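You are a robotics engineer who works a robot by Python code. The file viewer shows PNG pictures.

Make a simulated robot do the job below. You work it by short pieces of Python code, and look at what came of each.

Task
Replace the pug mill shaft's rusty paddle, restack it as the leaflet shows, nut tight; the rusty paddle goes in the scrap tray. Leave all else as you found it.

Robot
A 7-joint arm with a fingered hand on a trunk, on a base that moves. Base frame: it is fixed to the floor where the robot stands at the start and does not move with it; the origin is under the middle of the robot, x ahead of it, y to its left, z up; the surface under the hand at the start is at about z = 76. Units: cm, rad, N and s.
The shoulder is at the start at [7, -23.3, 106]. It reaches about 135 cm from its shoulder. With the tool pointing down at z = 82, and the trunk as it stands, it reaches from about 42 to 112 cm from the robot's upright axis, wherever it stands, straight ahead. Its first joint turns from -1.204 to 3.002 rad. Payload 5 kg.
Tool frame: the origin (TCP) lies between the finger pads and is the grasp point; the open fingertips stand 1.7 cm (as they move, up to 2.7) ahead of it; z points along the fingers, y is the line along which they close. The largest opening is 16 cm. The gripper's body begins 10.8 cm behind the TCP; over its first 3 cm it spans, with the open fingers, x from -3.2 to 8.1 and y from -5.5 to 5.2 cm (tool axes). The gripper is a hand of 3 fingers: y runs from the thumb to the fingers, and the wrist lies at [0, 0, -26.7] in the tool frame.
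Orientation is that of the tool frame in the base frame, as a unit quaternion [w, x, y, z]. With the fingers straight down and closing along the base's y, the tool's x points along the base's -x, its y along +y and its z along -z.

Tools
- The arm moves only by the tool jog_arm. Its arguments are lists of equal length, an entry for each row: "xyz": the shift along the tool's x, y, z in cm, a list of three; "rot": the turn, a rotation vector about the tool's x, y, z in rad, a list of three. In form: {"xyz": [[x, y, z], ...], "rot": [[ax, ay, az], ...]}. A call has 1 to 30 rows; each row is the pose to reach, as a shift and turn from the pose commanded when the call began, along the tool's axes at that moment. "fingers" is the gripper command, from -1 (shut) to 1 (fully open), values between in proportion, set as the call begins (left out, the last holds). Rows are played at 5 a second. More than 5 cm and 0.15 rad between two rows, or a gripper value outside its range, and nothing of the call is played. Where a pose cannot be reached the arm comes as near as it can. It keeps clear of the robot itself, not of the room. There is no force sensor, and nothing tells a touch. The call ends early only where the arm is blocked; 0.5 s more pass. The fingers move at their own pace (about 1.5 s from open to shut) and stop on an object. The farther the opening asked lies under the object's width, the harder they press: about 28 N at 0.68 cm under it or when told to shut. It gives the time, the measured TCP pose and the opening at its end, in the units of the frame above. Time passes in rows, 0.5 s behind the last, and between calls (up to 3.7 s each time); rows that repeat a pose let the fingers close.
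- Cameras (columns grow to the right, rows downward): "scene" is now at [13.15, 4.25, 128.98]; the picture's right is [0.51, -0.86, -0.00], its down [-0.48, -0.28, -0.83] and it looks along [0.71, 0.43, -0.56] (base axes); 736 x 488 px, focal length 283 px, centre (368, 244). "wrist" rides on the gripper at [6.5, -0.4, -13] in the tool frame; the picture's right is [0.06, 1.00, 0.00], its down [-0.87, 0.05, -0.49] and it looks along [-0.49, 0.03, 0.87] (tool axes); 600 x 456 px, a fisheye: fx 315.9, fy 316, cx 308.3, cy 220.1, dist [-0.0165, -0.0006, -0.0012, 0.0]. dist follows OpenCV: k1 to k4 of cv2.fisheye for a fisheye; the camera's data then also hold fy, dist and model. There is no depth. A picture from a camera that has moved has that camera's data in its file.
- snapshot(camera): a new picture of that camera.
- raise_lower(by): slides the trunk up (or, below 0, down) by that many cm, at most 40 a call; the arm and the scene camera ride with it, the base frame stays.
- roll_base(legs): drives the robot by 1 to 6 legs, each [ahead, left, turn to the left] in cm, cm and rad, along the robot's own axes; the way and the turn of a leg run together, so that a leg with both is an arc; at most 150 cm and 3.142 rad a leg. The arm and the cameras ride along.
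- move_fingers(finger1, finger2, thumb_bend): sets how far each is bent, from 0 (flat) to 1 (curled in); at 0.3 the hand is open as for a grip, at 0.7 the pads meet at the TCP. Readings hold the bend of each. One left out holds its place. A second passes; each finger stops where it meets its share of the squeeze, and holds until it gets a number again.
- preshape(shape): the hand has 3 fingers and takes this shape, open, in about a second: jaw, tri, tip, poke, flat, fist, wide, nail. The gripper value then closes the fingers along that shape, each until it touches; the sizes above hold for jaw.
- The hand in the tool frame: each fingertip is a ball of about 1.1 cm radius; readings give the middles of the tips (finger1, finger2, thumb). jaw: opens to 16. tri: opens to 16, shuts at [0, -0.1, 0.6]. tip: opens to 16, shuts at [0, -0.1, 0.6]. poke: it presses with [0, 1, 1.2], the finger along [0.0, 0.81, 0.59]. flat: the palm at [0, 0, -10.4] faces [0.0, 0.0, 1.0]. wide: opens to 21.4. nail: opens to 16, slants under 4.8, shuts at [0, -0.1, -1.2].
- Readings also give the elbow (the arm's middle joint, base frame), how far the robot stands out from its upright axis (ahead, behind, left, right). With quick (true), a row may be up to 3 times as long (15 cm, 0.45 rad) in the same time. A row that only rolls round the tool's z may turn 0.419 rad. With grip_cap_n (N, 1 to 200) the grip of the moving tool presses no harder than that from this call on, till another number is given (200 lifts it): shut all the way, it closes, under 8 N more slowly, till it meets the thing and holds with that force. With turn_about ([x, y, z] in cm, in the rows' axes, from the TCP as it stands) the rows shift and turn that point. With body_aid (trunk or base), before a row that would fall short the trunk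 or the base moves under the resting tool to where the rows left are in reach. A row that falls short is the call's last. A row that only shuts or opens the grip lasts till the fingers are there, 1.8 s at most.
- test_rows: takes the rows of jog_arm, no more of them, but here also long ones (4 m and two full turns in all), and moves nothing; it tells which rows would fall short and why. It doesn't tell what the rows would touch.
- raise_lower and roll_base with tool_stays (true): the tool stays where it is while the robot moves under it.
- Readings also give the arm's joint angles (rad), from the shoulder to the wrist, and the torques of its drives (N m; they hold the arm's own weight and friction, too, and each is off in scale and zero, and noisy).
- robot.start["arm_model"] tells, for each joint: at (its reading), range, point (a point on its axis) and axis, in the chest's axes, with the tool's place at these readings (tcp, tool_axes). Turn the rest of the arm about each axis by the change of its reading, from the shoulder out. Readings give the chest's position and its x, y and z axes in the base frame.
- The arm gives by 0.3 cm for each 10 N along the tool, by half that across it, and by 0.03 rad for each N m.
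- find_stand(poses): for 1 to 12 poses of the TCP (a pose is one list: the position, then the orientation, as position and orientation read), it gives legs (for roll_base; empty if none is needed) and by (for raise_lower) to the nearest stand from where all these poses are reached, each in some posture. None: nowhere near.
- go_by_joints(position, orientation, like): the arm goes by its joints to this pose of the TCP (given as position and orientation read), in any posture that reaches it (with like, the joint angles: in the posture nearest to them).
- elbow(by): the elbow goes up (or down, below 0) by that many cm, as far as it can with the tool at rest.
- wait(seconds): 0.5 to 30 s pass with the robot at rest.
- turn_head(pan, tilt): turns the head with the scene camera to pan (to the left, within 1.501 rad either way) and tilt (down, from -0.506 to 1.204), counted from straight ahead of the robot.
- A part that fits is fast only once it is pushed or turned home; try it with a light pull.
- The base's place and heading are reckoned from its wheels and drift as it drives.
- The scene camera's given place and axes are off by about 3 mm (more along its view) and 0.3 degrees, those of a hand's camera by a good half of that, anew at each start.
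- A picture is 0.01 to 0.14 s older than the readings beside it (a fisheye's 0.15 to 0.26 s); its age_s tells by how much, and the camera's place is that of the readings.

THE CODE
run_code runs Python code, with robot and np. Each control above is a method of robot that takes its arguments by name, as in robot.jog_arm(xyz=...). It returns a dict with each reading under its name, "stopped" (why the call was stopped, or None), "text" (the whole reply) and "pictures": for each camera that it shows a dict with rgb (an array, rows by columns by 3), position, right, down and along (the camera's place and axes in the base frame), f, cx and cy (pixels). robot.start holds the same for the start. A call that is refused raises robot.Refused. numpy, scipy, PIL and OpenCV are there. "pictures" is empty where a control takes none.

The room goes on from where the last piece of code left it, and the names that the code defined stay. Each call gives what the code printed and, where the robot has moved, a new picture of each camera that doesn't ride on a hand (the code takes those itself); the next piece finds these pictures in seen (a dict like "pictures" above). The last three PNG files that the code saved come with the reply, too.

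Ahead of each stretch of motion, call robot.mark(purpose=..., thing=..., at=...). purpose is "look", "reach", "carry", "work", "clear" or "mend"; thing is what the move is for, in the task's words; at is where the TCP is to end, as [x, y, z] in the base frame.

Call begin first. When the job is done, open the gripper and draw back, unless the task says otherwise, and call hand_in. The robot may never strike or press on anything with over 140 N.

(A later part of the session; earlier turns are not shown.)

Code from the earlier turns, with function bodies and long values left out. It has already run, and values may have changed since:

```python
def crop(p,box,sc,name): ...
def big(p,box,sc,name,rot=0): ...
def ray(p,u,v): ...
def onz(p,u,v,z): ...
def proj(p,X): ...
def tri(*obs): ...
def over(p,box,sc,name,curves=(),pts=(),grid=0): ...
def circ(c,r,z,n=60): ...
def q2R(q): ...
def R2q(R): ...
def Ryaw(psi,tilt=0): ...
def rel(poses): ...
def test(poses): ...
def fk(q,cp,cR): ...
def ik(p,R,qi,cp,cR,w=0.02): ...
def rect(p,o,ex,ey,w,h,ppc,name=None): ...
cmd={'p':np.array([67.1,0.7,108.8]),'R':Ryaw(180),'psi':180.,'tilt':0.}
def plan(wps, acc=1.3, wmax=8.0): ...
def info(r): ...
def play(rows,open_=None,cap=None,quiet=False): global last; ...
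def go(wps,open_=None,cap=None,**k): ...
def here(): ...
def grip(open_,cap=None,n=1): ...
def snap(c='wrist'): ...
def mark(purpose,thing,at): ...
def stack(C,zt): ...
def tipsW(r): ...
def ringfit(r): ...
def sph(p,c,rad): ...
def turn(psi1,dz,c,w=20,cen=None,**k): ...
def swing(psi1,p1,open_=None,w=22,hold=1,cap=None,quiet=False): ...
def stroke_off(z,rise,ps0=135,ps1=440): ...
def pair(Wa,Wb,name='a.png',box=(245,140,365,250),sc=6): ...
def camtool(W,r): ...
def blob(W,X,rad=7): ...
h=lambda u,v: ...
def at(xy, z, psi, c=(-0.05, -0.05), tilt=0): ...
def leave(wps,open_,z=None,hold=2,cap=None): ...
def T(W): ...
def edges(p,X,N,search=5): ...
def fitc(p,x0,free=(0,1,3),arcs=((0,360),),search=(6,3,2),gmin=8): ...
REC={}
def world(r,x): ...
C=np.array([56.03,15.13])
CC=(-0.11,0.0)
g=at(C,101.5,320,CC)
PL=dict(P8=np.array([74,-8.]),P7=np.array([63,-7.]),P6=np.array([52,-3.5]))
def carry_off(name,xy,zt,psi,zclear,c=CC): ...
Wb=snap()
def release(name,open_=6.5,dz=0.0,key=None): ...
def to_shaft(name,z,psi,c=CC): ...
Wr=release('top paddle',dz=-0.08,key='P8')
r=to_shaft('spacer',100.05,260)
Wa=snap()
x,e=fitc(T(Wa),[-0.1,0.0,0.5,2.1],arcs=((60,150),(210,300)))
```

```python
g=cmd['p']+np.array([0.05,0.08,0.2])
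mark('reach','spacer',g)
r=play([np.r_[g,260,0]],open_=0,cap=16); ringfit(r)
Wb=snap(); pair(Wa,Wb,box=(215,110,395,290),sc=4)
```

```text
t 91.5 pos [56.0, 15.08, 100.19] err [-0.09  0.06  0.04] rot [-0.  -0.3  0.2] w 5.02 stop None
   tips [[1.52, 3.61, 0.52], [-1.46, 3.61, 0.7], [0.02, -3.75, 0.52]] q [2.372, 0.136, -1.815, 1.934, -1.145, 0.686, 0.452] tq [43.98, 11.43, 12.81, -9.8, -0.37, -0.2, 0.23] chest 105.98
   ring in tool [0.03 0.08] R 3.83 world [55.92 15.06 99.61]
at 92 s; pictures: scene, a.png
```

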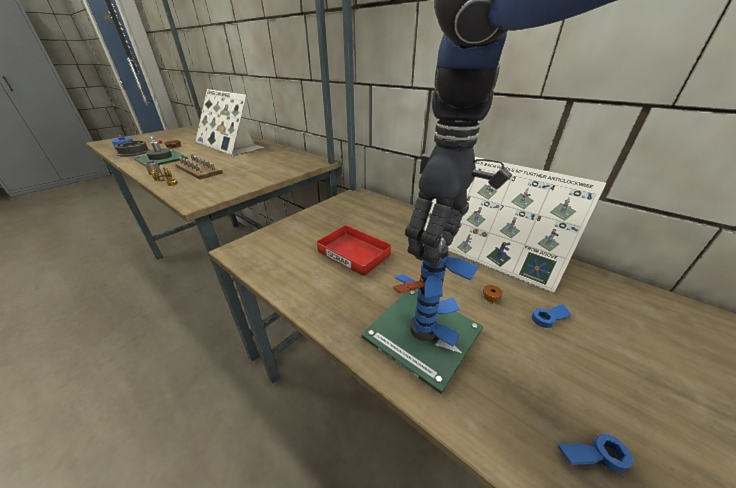

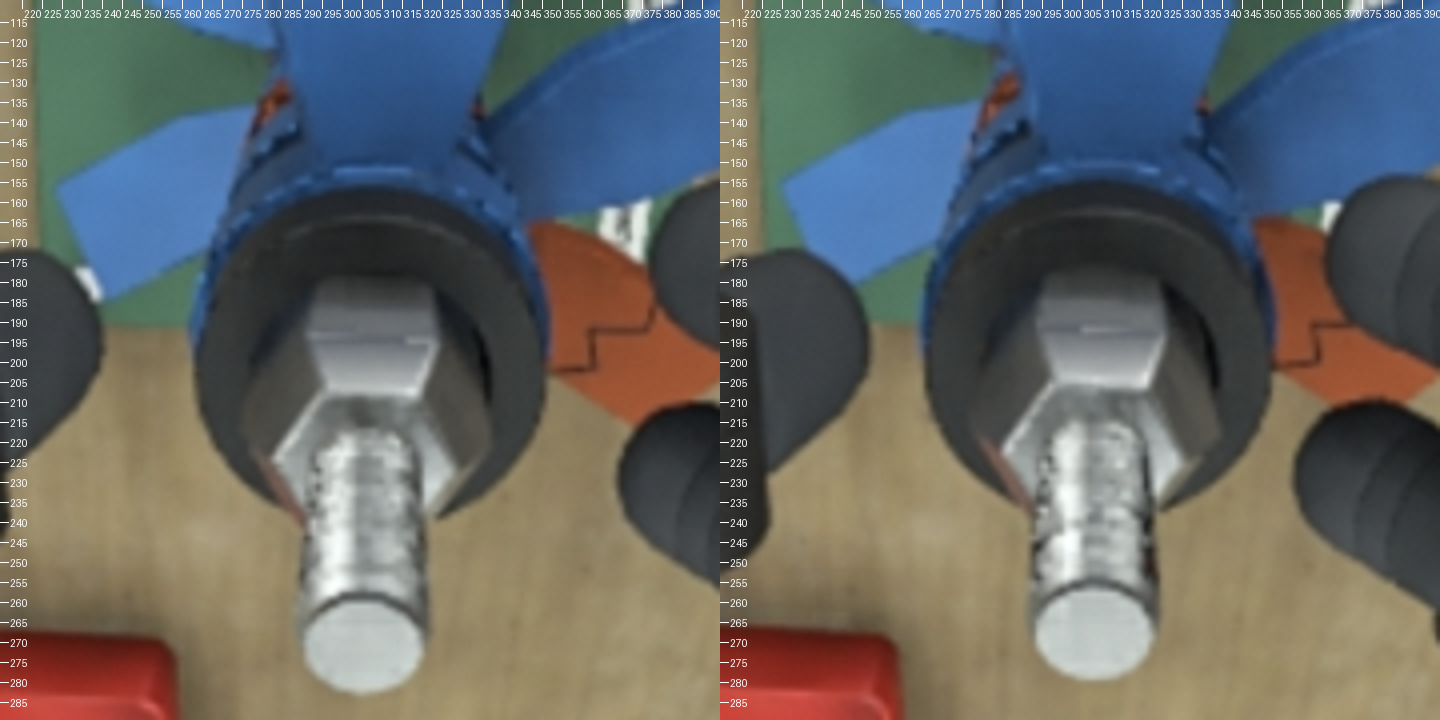

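```python
r=grip(0,cap=16); ringfit(r)
Wb=snap(); pair(Wa,Wb,box=(215,110,395,290),sc=4)
```

```text
t 92.6 pos [56.01, 15.07, 100.18] err [-0.08  0.05  0.03] rot [-0.  -0.3  0.2] w 3.3 stop None
   tips [[1.47, 2.48, 0.64], [-1.5, 2.67, 0.67], [-0.02, -2.91, 0.54]] q [2.372, 0.136, -1.815, 1.934, -1.145, 0.686, 0.452] tq [43.69, 9.44, 14.62, -8.57, -0.38, -0.01, 0.3] chest 105.98
   ring in tool [-0.18  0.03] R 2.95 world [56.01 15.25 99.56]
at 93 s; pictures: scene, a.png
```

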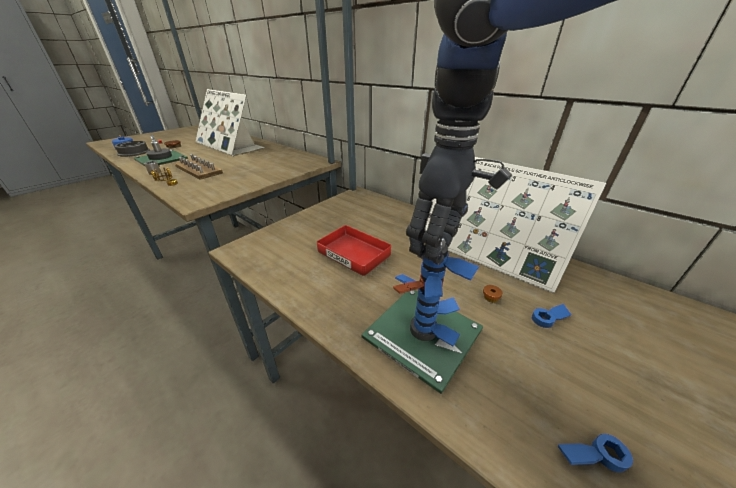

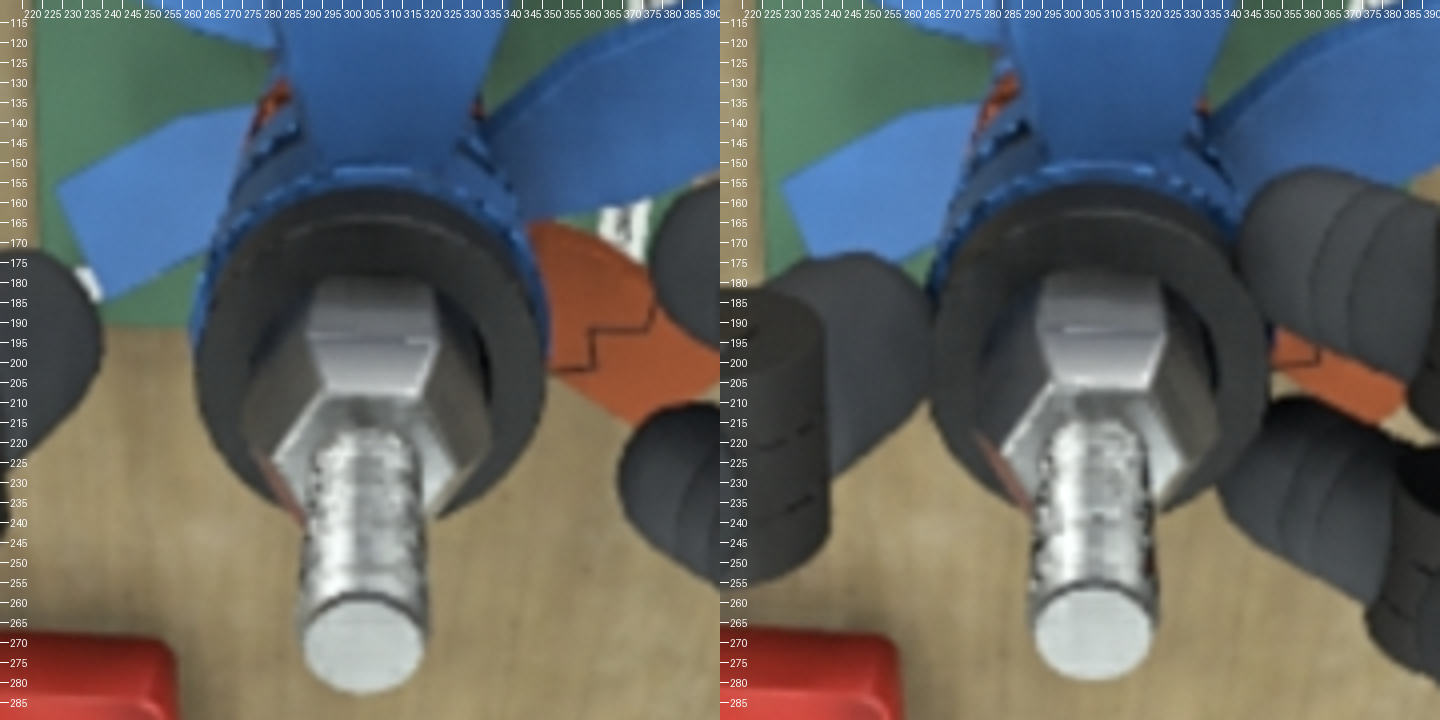

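```python
REC['S7grip']=dict(W=Wb,r=last,cmd=dict(cmd))
r=carry_off('spacer',[74.07,-7.87],79.2,305,107.2,c=(-0.2,0.0))
Wa=snap(); pair(Wb,Wa,box=(215,110,395,290),sc=4)
```

```text
t 96.9 pos [74.27, -7.91, 79.23] err [0.06 0.2  0.13] rot [ 0.  0. -0.] w 3.24 stop None
   tips [[1.57, 2.41, 0.45], [-1.5, 2.67, 0.67], [0.07, -2.75, 0.43]] q [2.15, 0.384, -2.204, 1.866, -1.045, 0.394, -0.764] tq [56.5, -1.07, 14.48, -6.39, -0.19, -0.28, 0.23] chest 105.83
at 97 s; pictures: scene, a.png
```

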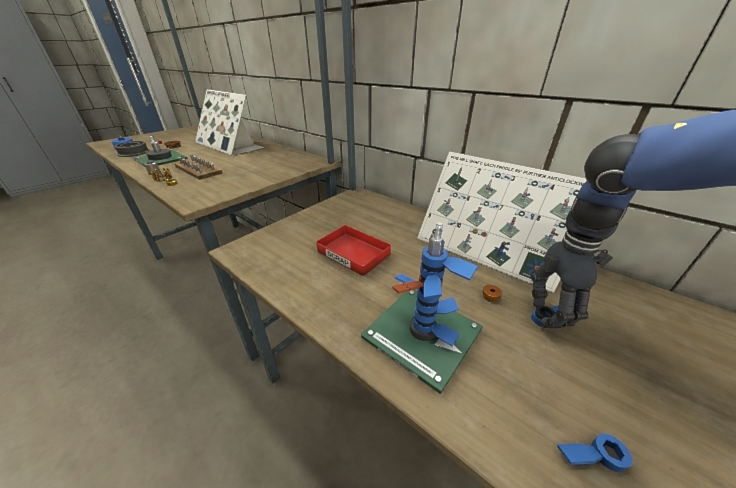

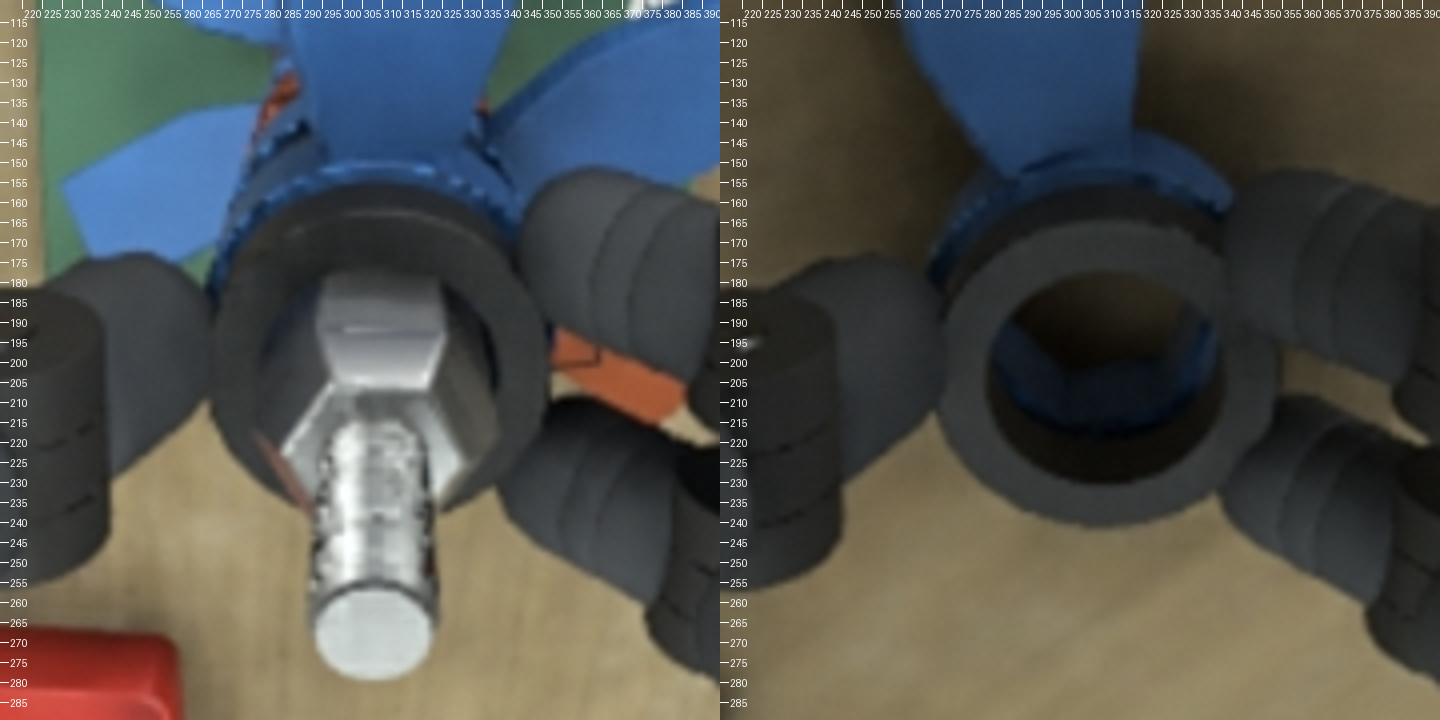

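```python
Wr=release('spacer',key='S7')
x,e=fitc(T(Wr),[-0.2,0.0,0.45,2.12],arcs=((60,300),)); print(x,e,world(last,x))
CC=(-0.13,-0.05); BIAS=np.array([-0.08,0.07,0.08]); C=np.array([56.03,15.17])
r=to_shaft('paddle',98.8,260,CC)
Wa=snap(); x,e=fitc(T(Wa),[-0.1,0.0,0.25,2.27],arcs=((60,140),(220,300))); print(x,e,world(r,x))
pair(Wr,Wa,box=(215,110,395,310),sc=4)
```

```text
t 98.2 pos [74.28, -7.91, 79.24] err [0.07 0.2  0.14] rot [ 0.  0. -0.] w 6.5 stop None
   tips [[1.49, 4.16, 0.62], [-1.47, 4.3, 0.57], [0.05, -4.44, 0.54]] q [2.15, 0.384, -2.204, 1.866, -1.045, 0.394, -0.764] tq [56.49, -2.68, 14.71, -6.81, -0.34, -0.17, 0.29] chest 105.83
[-0.272  0.133  0.45   2.111] 0.24 [74.01510682 -7.76335552 78.79      ]
t 102.2 pos [55.94, 15.02, 98.83] err [-0.1   0.04  0.11] rot [-0.1 -0.2  0. ] w 6.5 stop None
   tips [[1.49, 4.16, 0.62], [-1.47, 4.3, 0.57], [0.05, -4.44, 0.54]] q [2.36, 0.133, -1.826, 1.948, -1.131, 0.667, 0.466] tq [45.04, 10.81, 13.16, -8.37, -0.03, -0.15, 0.19] chest 105.88
[-0.166 -0.026  0.25   2.275] 0.23 [55.9953957  15.17853958 98.57994297]
at 102 s; pictures: scene, a.png
```

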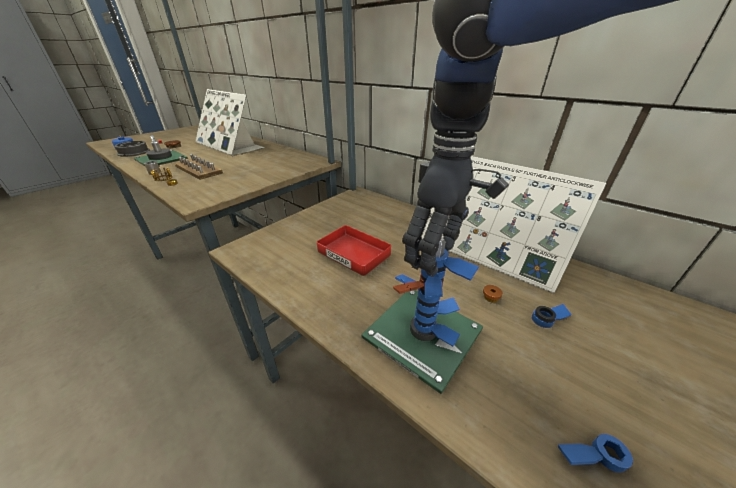

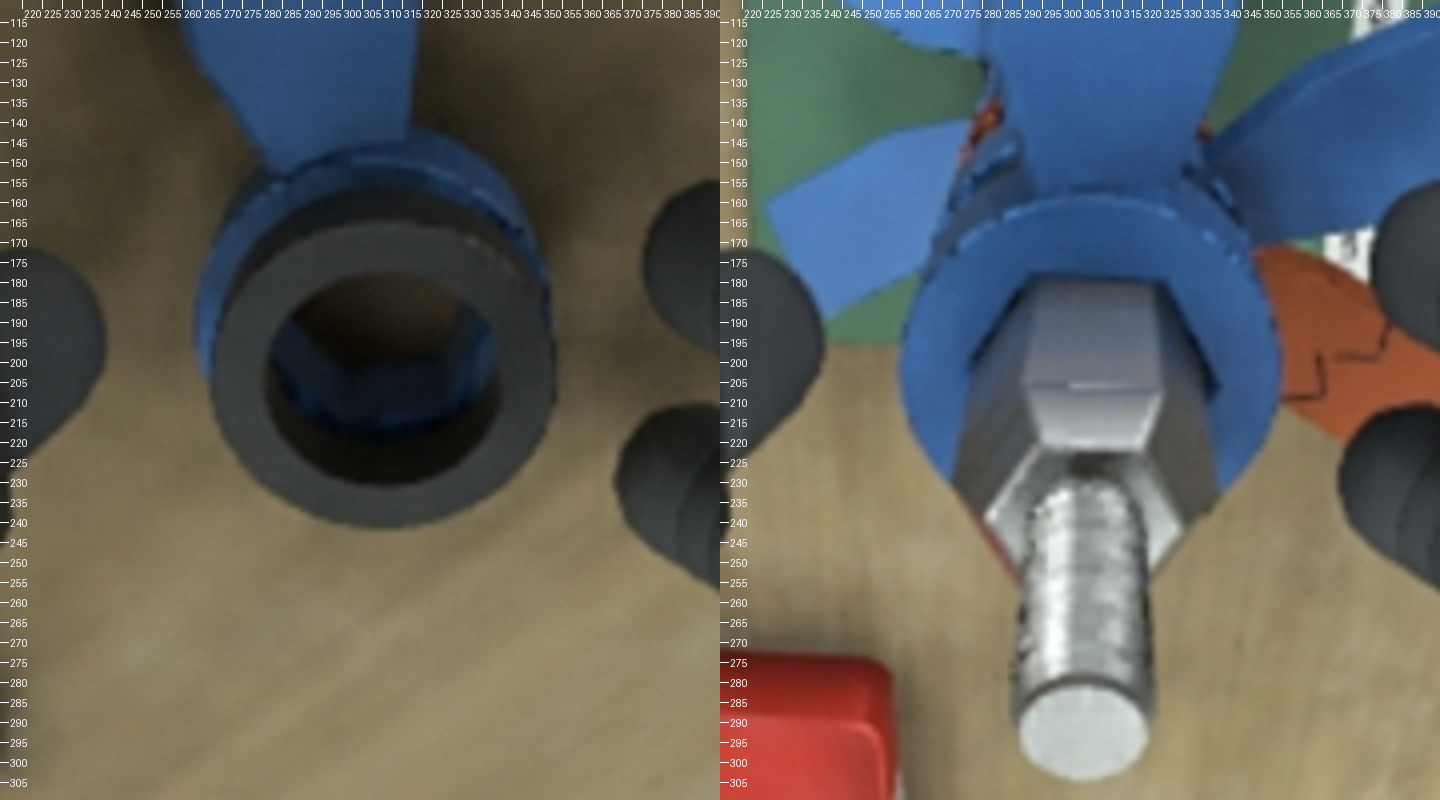

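```python
def take(key,cap,Rexp):
    r=grip(0,cap=cap); c,w=ringfit(r); R_=np.linalg.norm(np.array(r['fingertips'])[2,:2]-c)
    W=snap(); REC[key+'grip']=dict(W=W,r=r,cmd=dict(cmd)); assert abs(R_-Rexp)<0.25,R_; return W
Wa=take('P7',20,3.1)
r=carry_off('paddle',PL['P7'],77.88,260,107.5)
Wb=snap(); pair(Wa,Wb,box=(215,10,395,260),sc=4)
```

```text
t 103.9 pos [55.93, 15.01, 98.86] err [-0.11  0.03  0.14] rot [-0.1 -0.2  0. ] w 3.93 stop None
   tips [[1.48, 2.7, 0.6], [-1.5, 2.9, 0.59], [-0.03, -3.33, 0.46]] q [2.36, 0.133, -1.826, 1.948, -1.131, 0.667, 0.466] tq [44.58, 10.94, 14.39, -9.1, -0.04, -0.35, 0.44] chest 105.88
   ring in tool [-0.2  -0.08] R 3.25 world [56.05 15.2  98.31]
t 108.2 pos [63.0, -7.15, 77.98] err [-0.06  0.03  0.18] rot [-0.1 -0.2  0. ] w 3.84 stop None
   tips [[1.47, 2.6, 0.56], [-1.48, 2.83, 0.67], [-0.04, -3.06, 0.43]] q [2.154, 0.433, -2.138, 2.126, -1.051, 0.288, 0.22] tq [51.47, -3.53, 15.92, -5.16, -0.27, -0.19, 0.24] chest 106.01
at 108 s; pictures: scene, a.png
```

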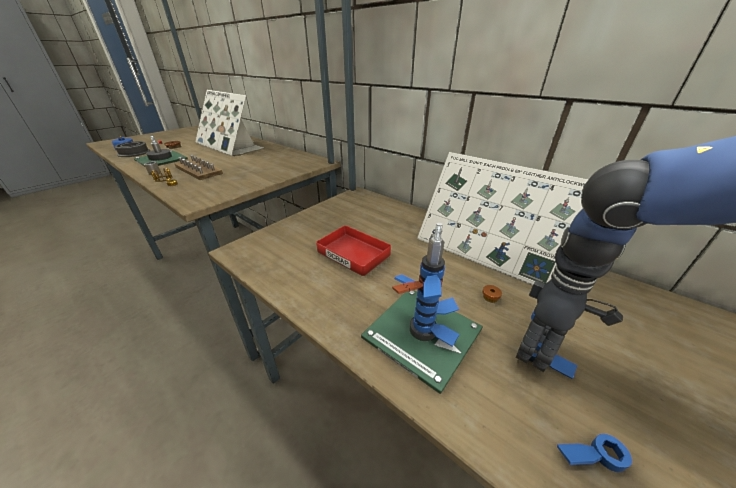

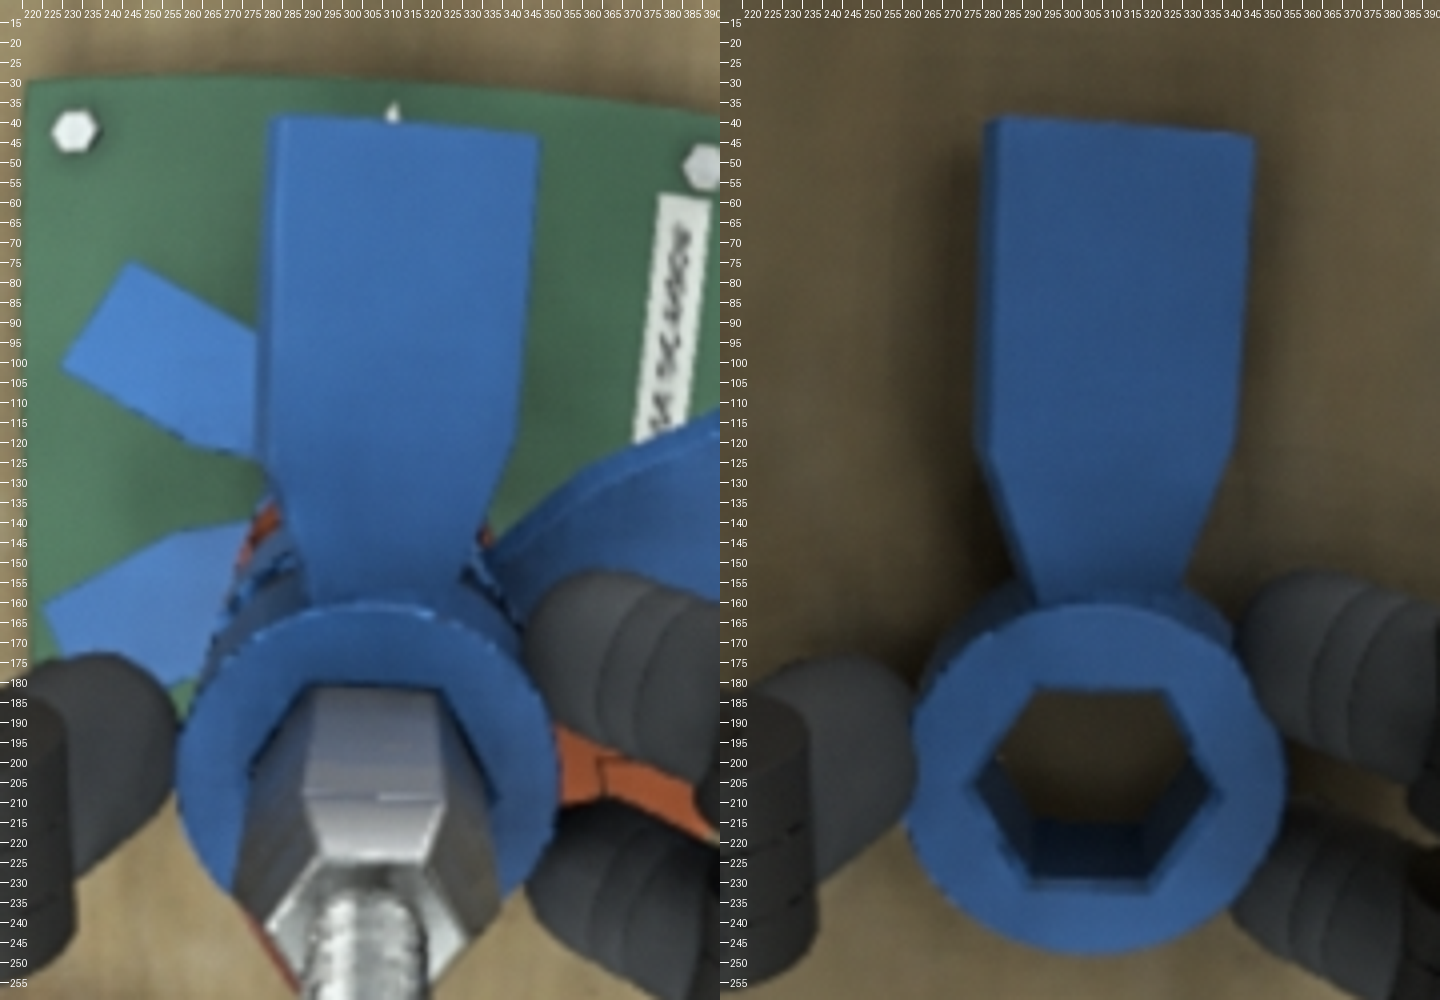

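```python
Wr=release('paddle',key='P7')
x,e=fitc(T(Wr),[-0.2,0.0,0.4,2.275],free=(0,1,2),arcs=((60,300),)); print(x,e,world(last,x)); REC['P7']['xy']=world(last,x)
r=to_shaft('spacer',97.2,215,(-0.18,0.0))
Wa=snap(); x,e=fitc(T(Wa),[-0.2,0.0,0.45,2.12],arcs=((60,130),(230,300))); print(x,e,world(r,x))
pair(Wr,Wa,box=(215,110,395,340),sc=4)
```

```text
t 109.3 pos [63.04, -7.15, 77.96] err [-0.02  0.03  0.16] rot [-0.1 -0.2  0. ] w 6.42 stop None
   tips [[1.51, 4.21, 0.54], [-1.44, 4.27, 0.58], [-0.04, -4.42, 0.39]] q [2.154, 0.433, -2.138, 2.126, -1.051, 0.288, 0.22] tq [49.83, -2.93, 13.64, -4.5, -0.37, -0.14, 0.19] chest 106.0
[-0.295 -0.026  0.211  2.275] 0.25 [63.11758797 -6.86434245 77.74880845]
t 113.3 pos [55.93, 15.09, 97.18] err [-0.03  0.09  0.06] rot [0.1 0.  0. ] w 6.46 stop None
   tips [[1.51, 4.21, 0.54], [-1.44, 4.27, 0.58], [-0.04, -4.42, 0.39]] q [2.33, 0.133, -1.82, 1.958, -1.131, 0.637, 1.262] tq [45.81, 11.65, 13.71, -8.13, -0.07, -0.19, 0.24] chest 105.92
[-0.077 -0.016  0.45   2.103] 0.28 [56.00196909 15.12194516 96.73001671]
at 113 s; pictures: scene, a.png
```

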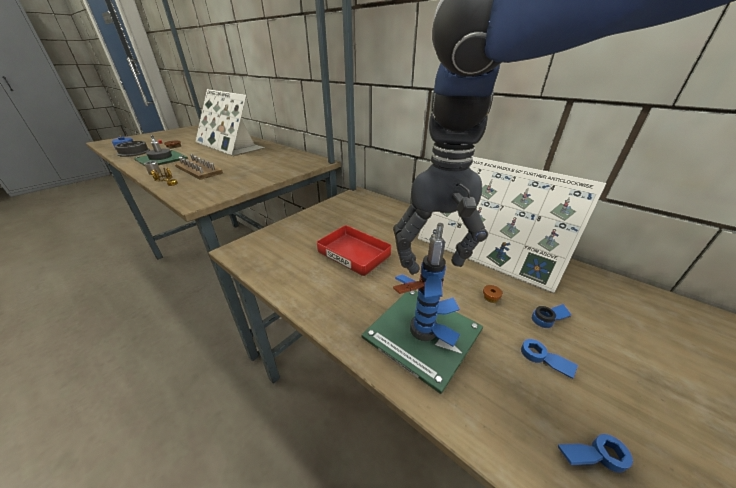

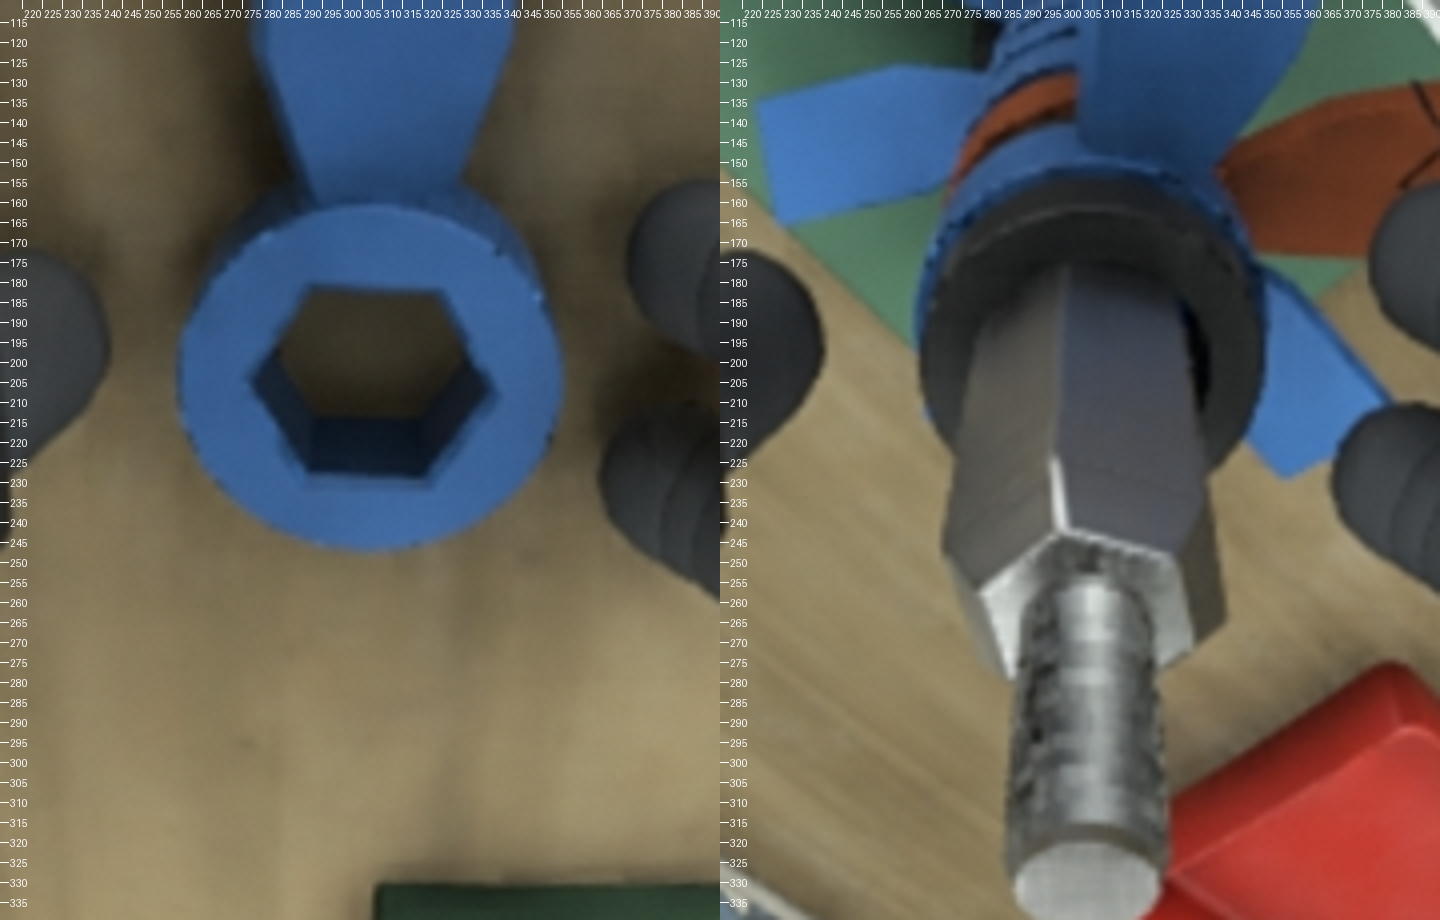

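```python
Wa=take('S6',16,2.95)
r=carry_off('spacer',[63.1,-6.88],79.28,245,107.2,c=(-0.2,0.05))
Wb=snap(); pair(Wa,Wb,box=(215,110,395,290),sc=4)
```

```text
t 115.2 pos [55.95, 15.09, 97.2] err [-0.01  0.09  0.08] rot [0.1 0.  0. ] w 3.16 stop None
   tips [[1.5, 2.38, 0.64], [-1.57, 2.47, 0.76], [-0.01, -3.08, 0.52]] q [2.33, 0.133, -1.82, 1.958, -1.131, 0.637, 1.262] tq [43.93, 8.72, 13.22, -8.41, -0.18, -0.18, 0.35] chest 105.91
   ring in tool [-0.11 -0.11] R 2.97 world [56.1  15.06 96.56]
t 119.3 pos [63.25, -6.96, 79.5] err [0.11 0.19 0.3 ] rot [-0.1  0.1  0.1] w 3.31 stop None
   tips [[1.45, 2.25, 0.48], [-1.44, 2.41, 0.59], [0.03, -2.95, 0.39]] q [2.208, 0.417, -2.175, 2.121, -1.011, 0.333, 0.487] tq [44.56, -3.3, 12.58, -4.85, 0.23, -0.64, 0.41] chest 106.0
at 119 s; pictures: scene, a.png
```

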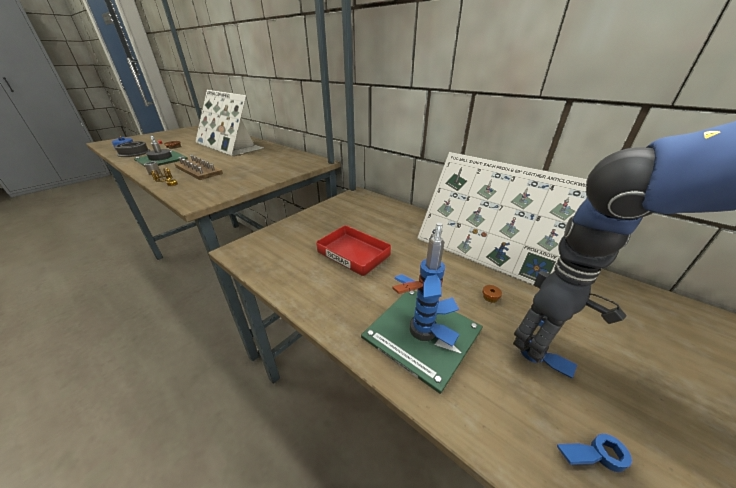

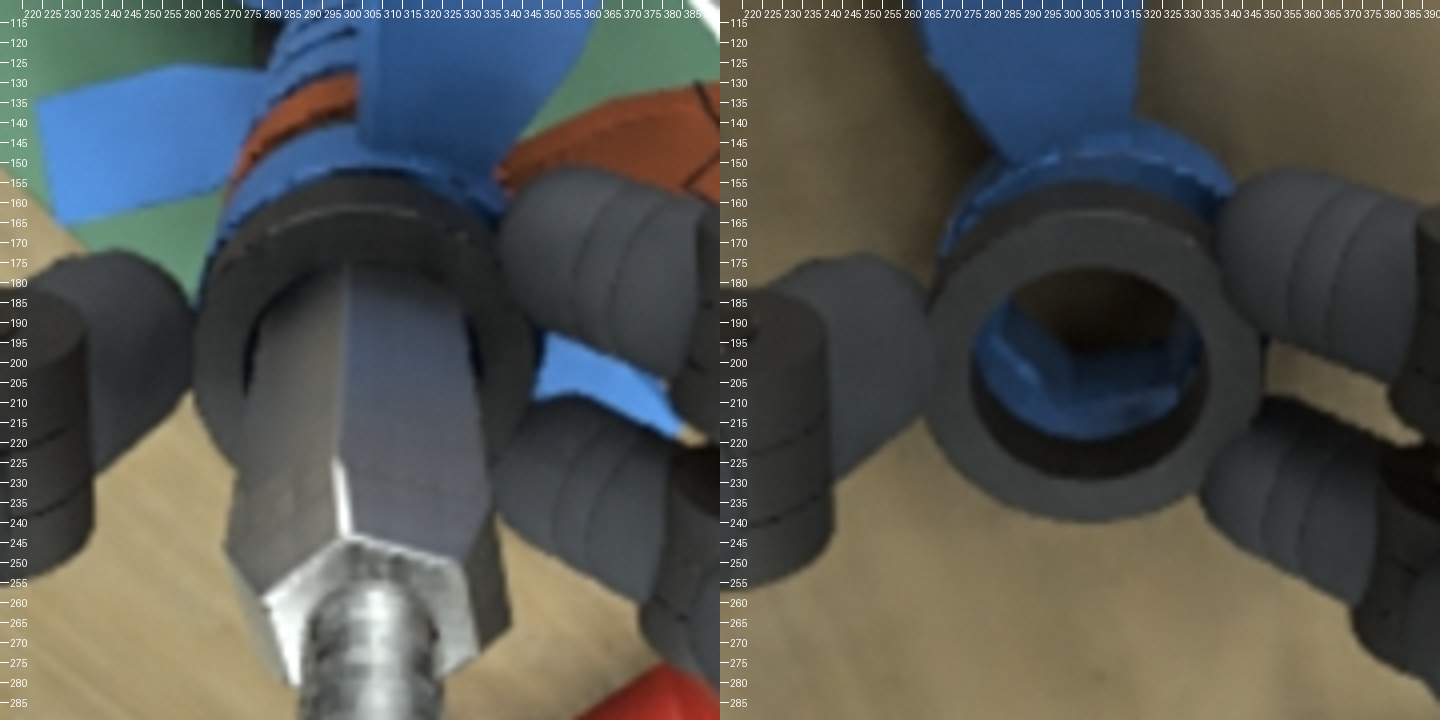

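```python
Wr=release('spacer',key='S6',dz=0.08)
x,e=fitc(T(Wr),[-0.2,0.0,0.45,2.11],arcs=((60,300),)); print(x,e,world(last,x)); REC['S6']['xy']=world(last,x)
r=to_shaft('paddle',95.8,200,CC)
Wa=snap(); x,e=fitc(T(Wa),[-0.1,0.0,0.25,2.27],arcs=((50,125),(235,310))); print(x,e,world(r,x))
pair(Wr,Wa,box=(215,110,395,400),sc=3.5)
over(snap('scene'),(385,165,495,305),8,'c.png',grid=5)
```

```text
t 120.5 pos [63.17, -7.11, 79.44] err [0.03 0.04 0.16] rot [ 0.1  0.1 -0. ] w 6.59 stop None
   tips [[1.61, 4.26, 0.68], [-1.56, 4.33, 0.6], [0.01, -4.48, 0.49]] q [2.206, 0.417, -2.176, 2.122, -1.009, 0.33, 0.487] tq [50.67, -2.46, 15.11, -6.45, -0.43, 0.02, 0.11] chest 105.98
[-0.219 -0.236  0.45   2.109] 0.23 [63.47596654 -7.0105229  78.98983805]
t 124.6 pos [55.7, 15.21, 95.83] err [-0.27  0.11  0.11] rot [ 0.  -0.1  0. ] w 6.58 stop None
   tips [[1.61, 4.26, 0.68], [-1.56, 4.33, 0.6], [0.01, -4.48, 0.49]] q [2.314, 0.129, -1.824, 1.97, -1.126, 0.613, 1.539] tq [45.28, 12.02, 13.46, -8.49, -0.23, -0.18, 0.0] chest 105.92
[-0.257 -0.065  0.25   2.312] 0.31 [55.9642072  15.23707112 95.58052914]
at 125 s; pictures: scene, a.png, c.png
```

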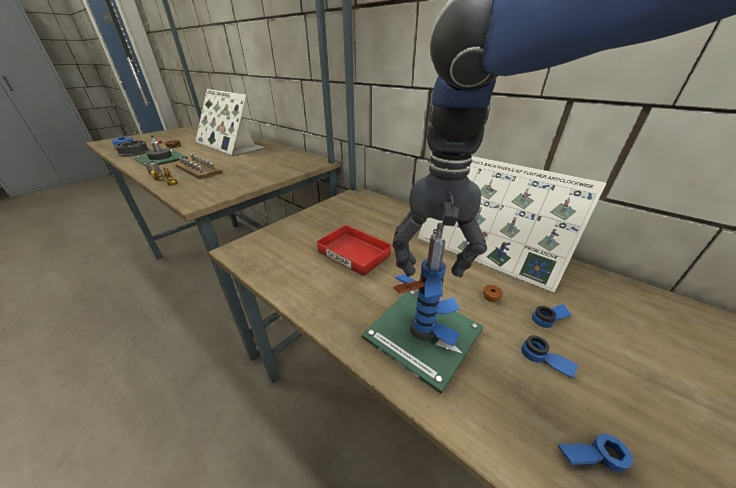

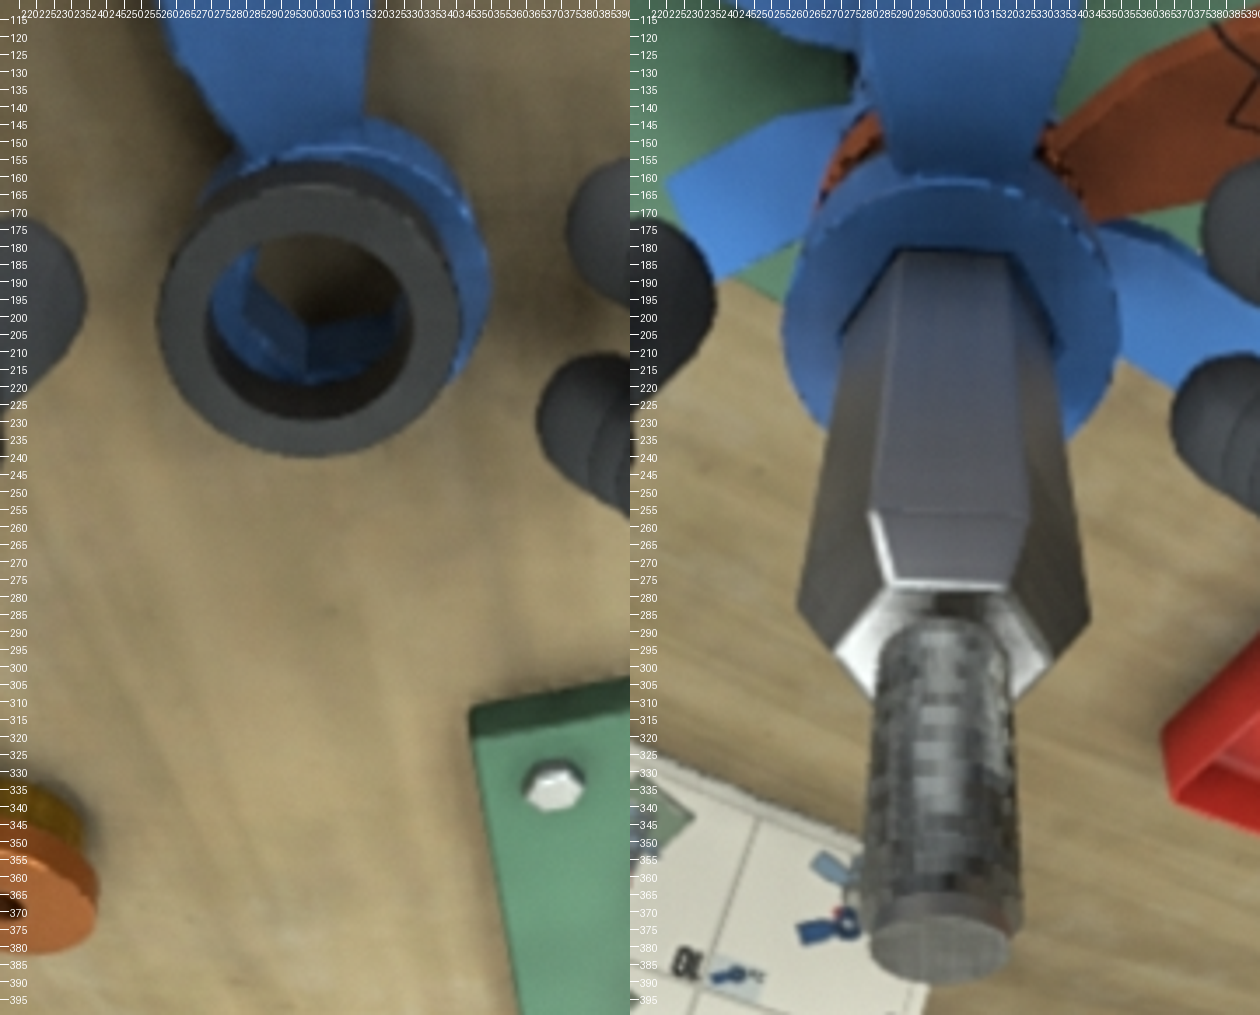

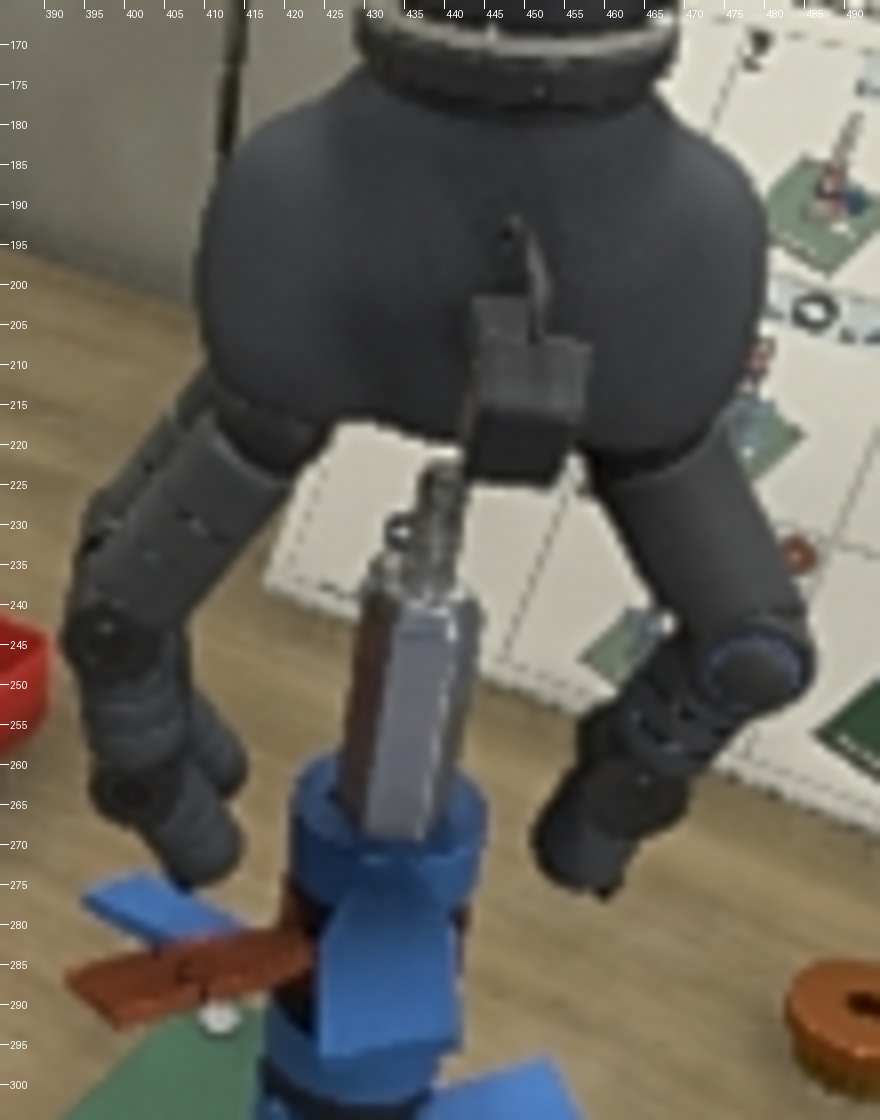

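```python
x,e=fitc(T(Wa),[-0.15,-0.05,-8.8,0.52],free=(0,1,3),arcs=((0,360),),search=(5,3)); print('stud',x,e)
Wa=take('P6',20,3.15)
r=carry_off('paddle',PL['P6'],77.9,200,107.5)
Wb=snap(); pair(Wa,Wb,box=(215,10,395,260),sc=4)
```

```text
stud [-0.377 -0.069 -8.8    0.619] 0.49
t 126.3 pos [55.95, 15.14, 95.76] err [-0.02  0.04  0.04] rot [ 0.1 -0.1 -0.1] w 3.76 stop None
   tips [[1.56, 2.7, 0.69], [-1.55, 2.89, 0.59], [-0.03, -3.09, 0.49]] q [2.313, 0.129, -1.826, 1.97, -1.126, 0.611, 1.538] tq [44.47, 8.12, 14.47, -8.61, 0.37, -0.24, 0.1] chest 105.92
   ring in tool [-0.16  0.06] R 3.15 world [56.08 15.25 95.17]
t 130.5 pos [52.09, -3.5, 77.88] err [0.11 0.11 0.06] rot [ 0.  -0.1  0. ] w 3.61 stop None
   tips [[1.58, 2.53, 0.6], [-1.45, 2.81, 0.63], [-0.03, -3.09, 0.49]] q [2.122, 0.401, -2.0, 2.335, -1.087, 0.229, 1.531] tq [48.27, -1.52, 14.15, -4.48, -0.32, -0.13, 0.25] chest 106.08
at 130 s; pictures: scene, a.png
```

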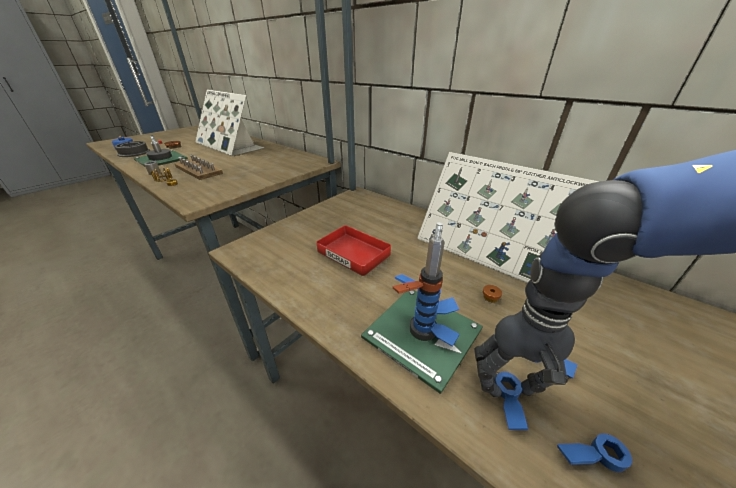

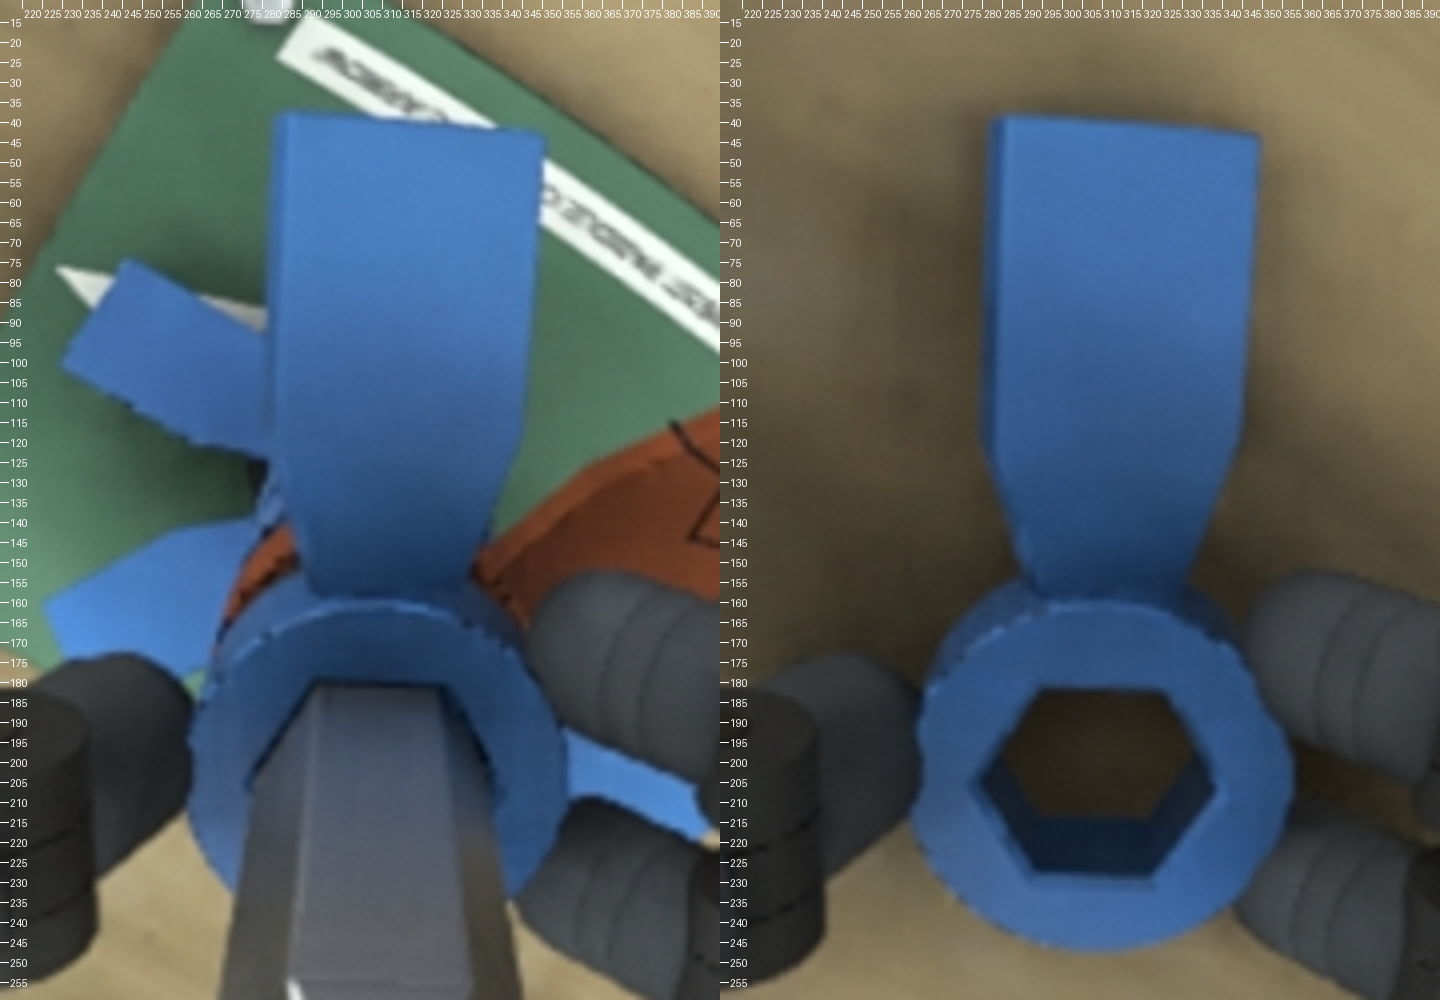

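```python
Wr=release('paddle',key='P6')
x,e=fitc(T(Wr),[-0.2,0.0,0.3,2.275],free=(0,1,2),arcs=((60,300),)); print(x,e,world(last,x)); REC['P6']['xy']=world(last,x)
g=at(C,94.42,185,(-0.16,0.0)); p=cmd['p'].copy(); mark('reach','spacer',g)
r=go([([p[0],p[1],107.5],192,0,12,4.5),([g[0],g[1],110],185,0,3,4.5),(g+[0,0,2],185,0,1,3),(g,185,0,0,0.7)])
Wa=snap(); x,e=fitc(T(Wa),[-0.2,0.0,0.7,2.11],arcs=((-60,115),(245,300))); print(x,e,world(r,x))
over(Wa,(195,110,415,456),3.5,'a.png',grid=10)
over(snap('scene'),(385,165,495,305),8,'c.png',grid=5)
```

```text
t 131.7 pos [51.88, -3.51, 77.94] err [-0.1   0.1   0.12] rot [ 0.  -0.1  0. ] w 6.4 stop None
   tips [[1.49, 4.31, 0.63], [-1.47, 4.2, 0.75], [-0.01, -4.39, 0.51]] q [2.122, 0.401, -2.0, 2.335, -1.087, 0.229, 1.531] tq [45.83, -3.07, 12.93, -3.74, 0.02, -0.22, 0.25] chest 106.08
[-0.265  0.067  0.303  2.275] 0.21 [52.10660312 -3.35615843 77.63749909]
t 135.7 pos [55.91, 15.34, 94.48] err [-0.04  0.25  0.14] rot [-0.1 -0.1  0.2] w 6.42 stop None
   tips [[1.49, 4.31, 0.63], [-1.53, 4.28, 0.67], [-0.01, -4.39, 0.51]] q [2.299, 0.122, -1.836, 1.977, -1.115, 0.59, 1.806] tq [47.18, 10.12, 14.05, -8.23, -0.37, -0.25, 0.19] chest 105.99
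[-0.231 -0.051  0.7    2.079] 0.5 [56.14611075 15.30864017 93.78055002]
at 136 s; pictures: scene, a.png, c.png
```

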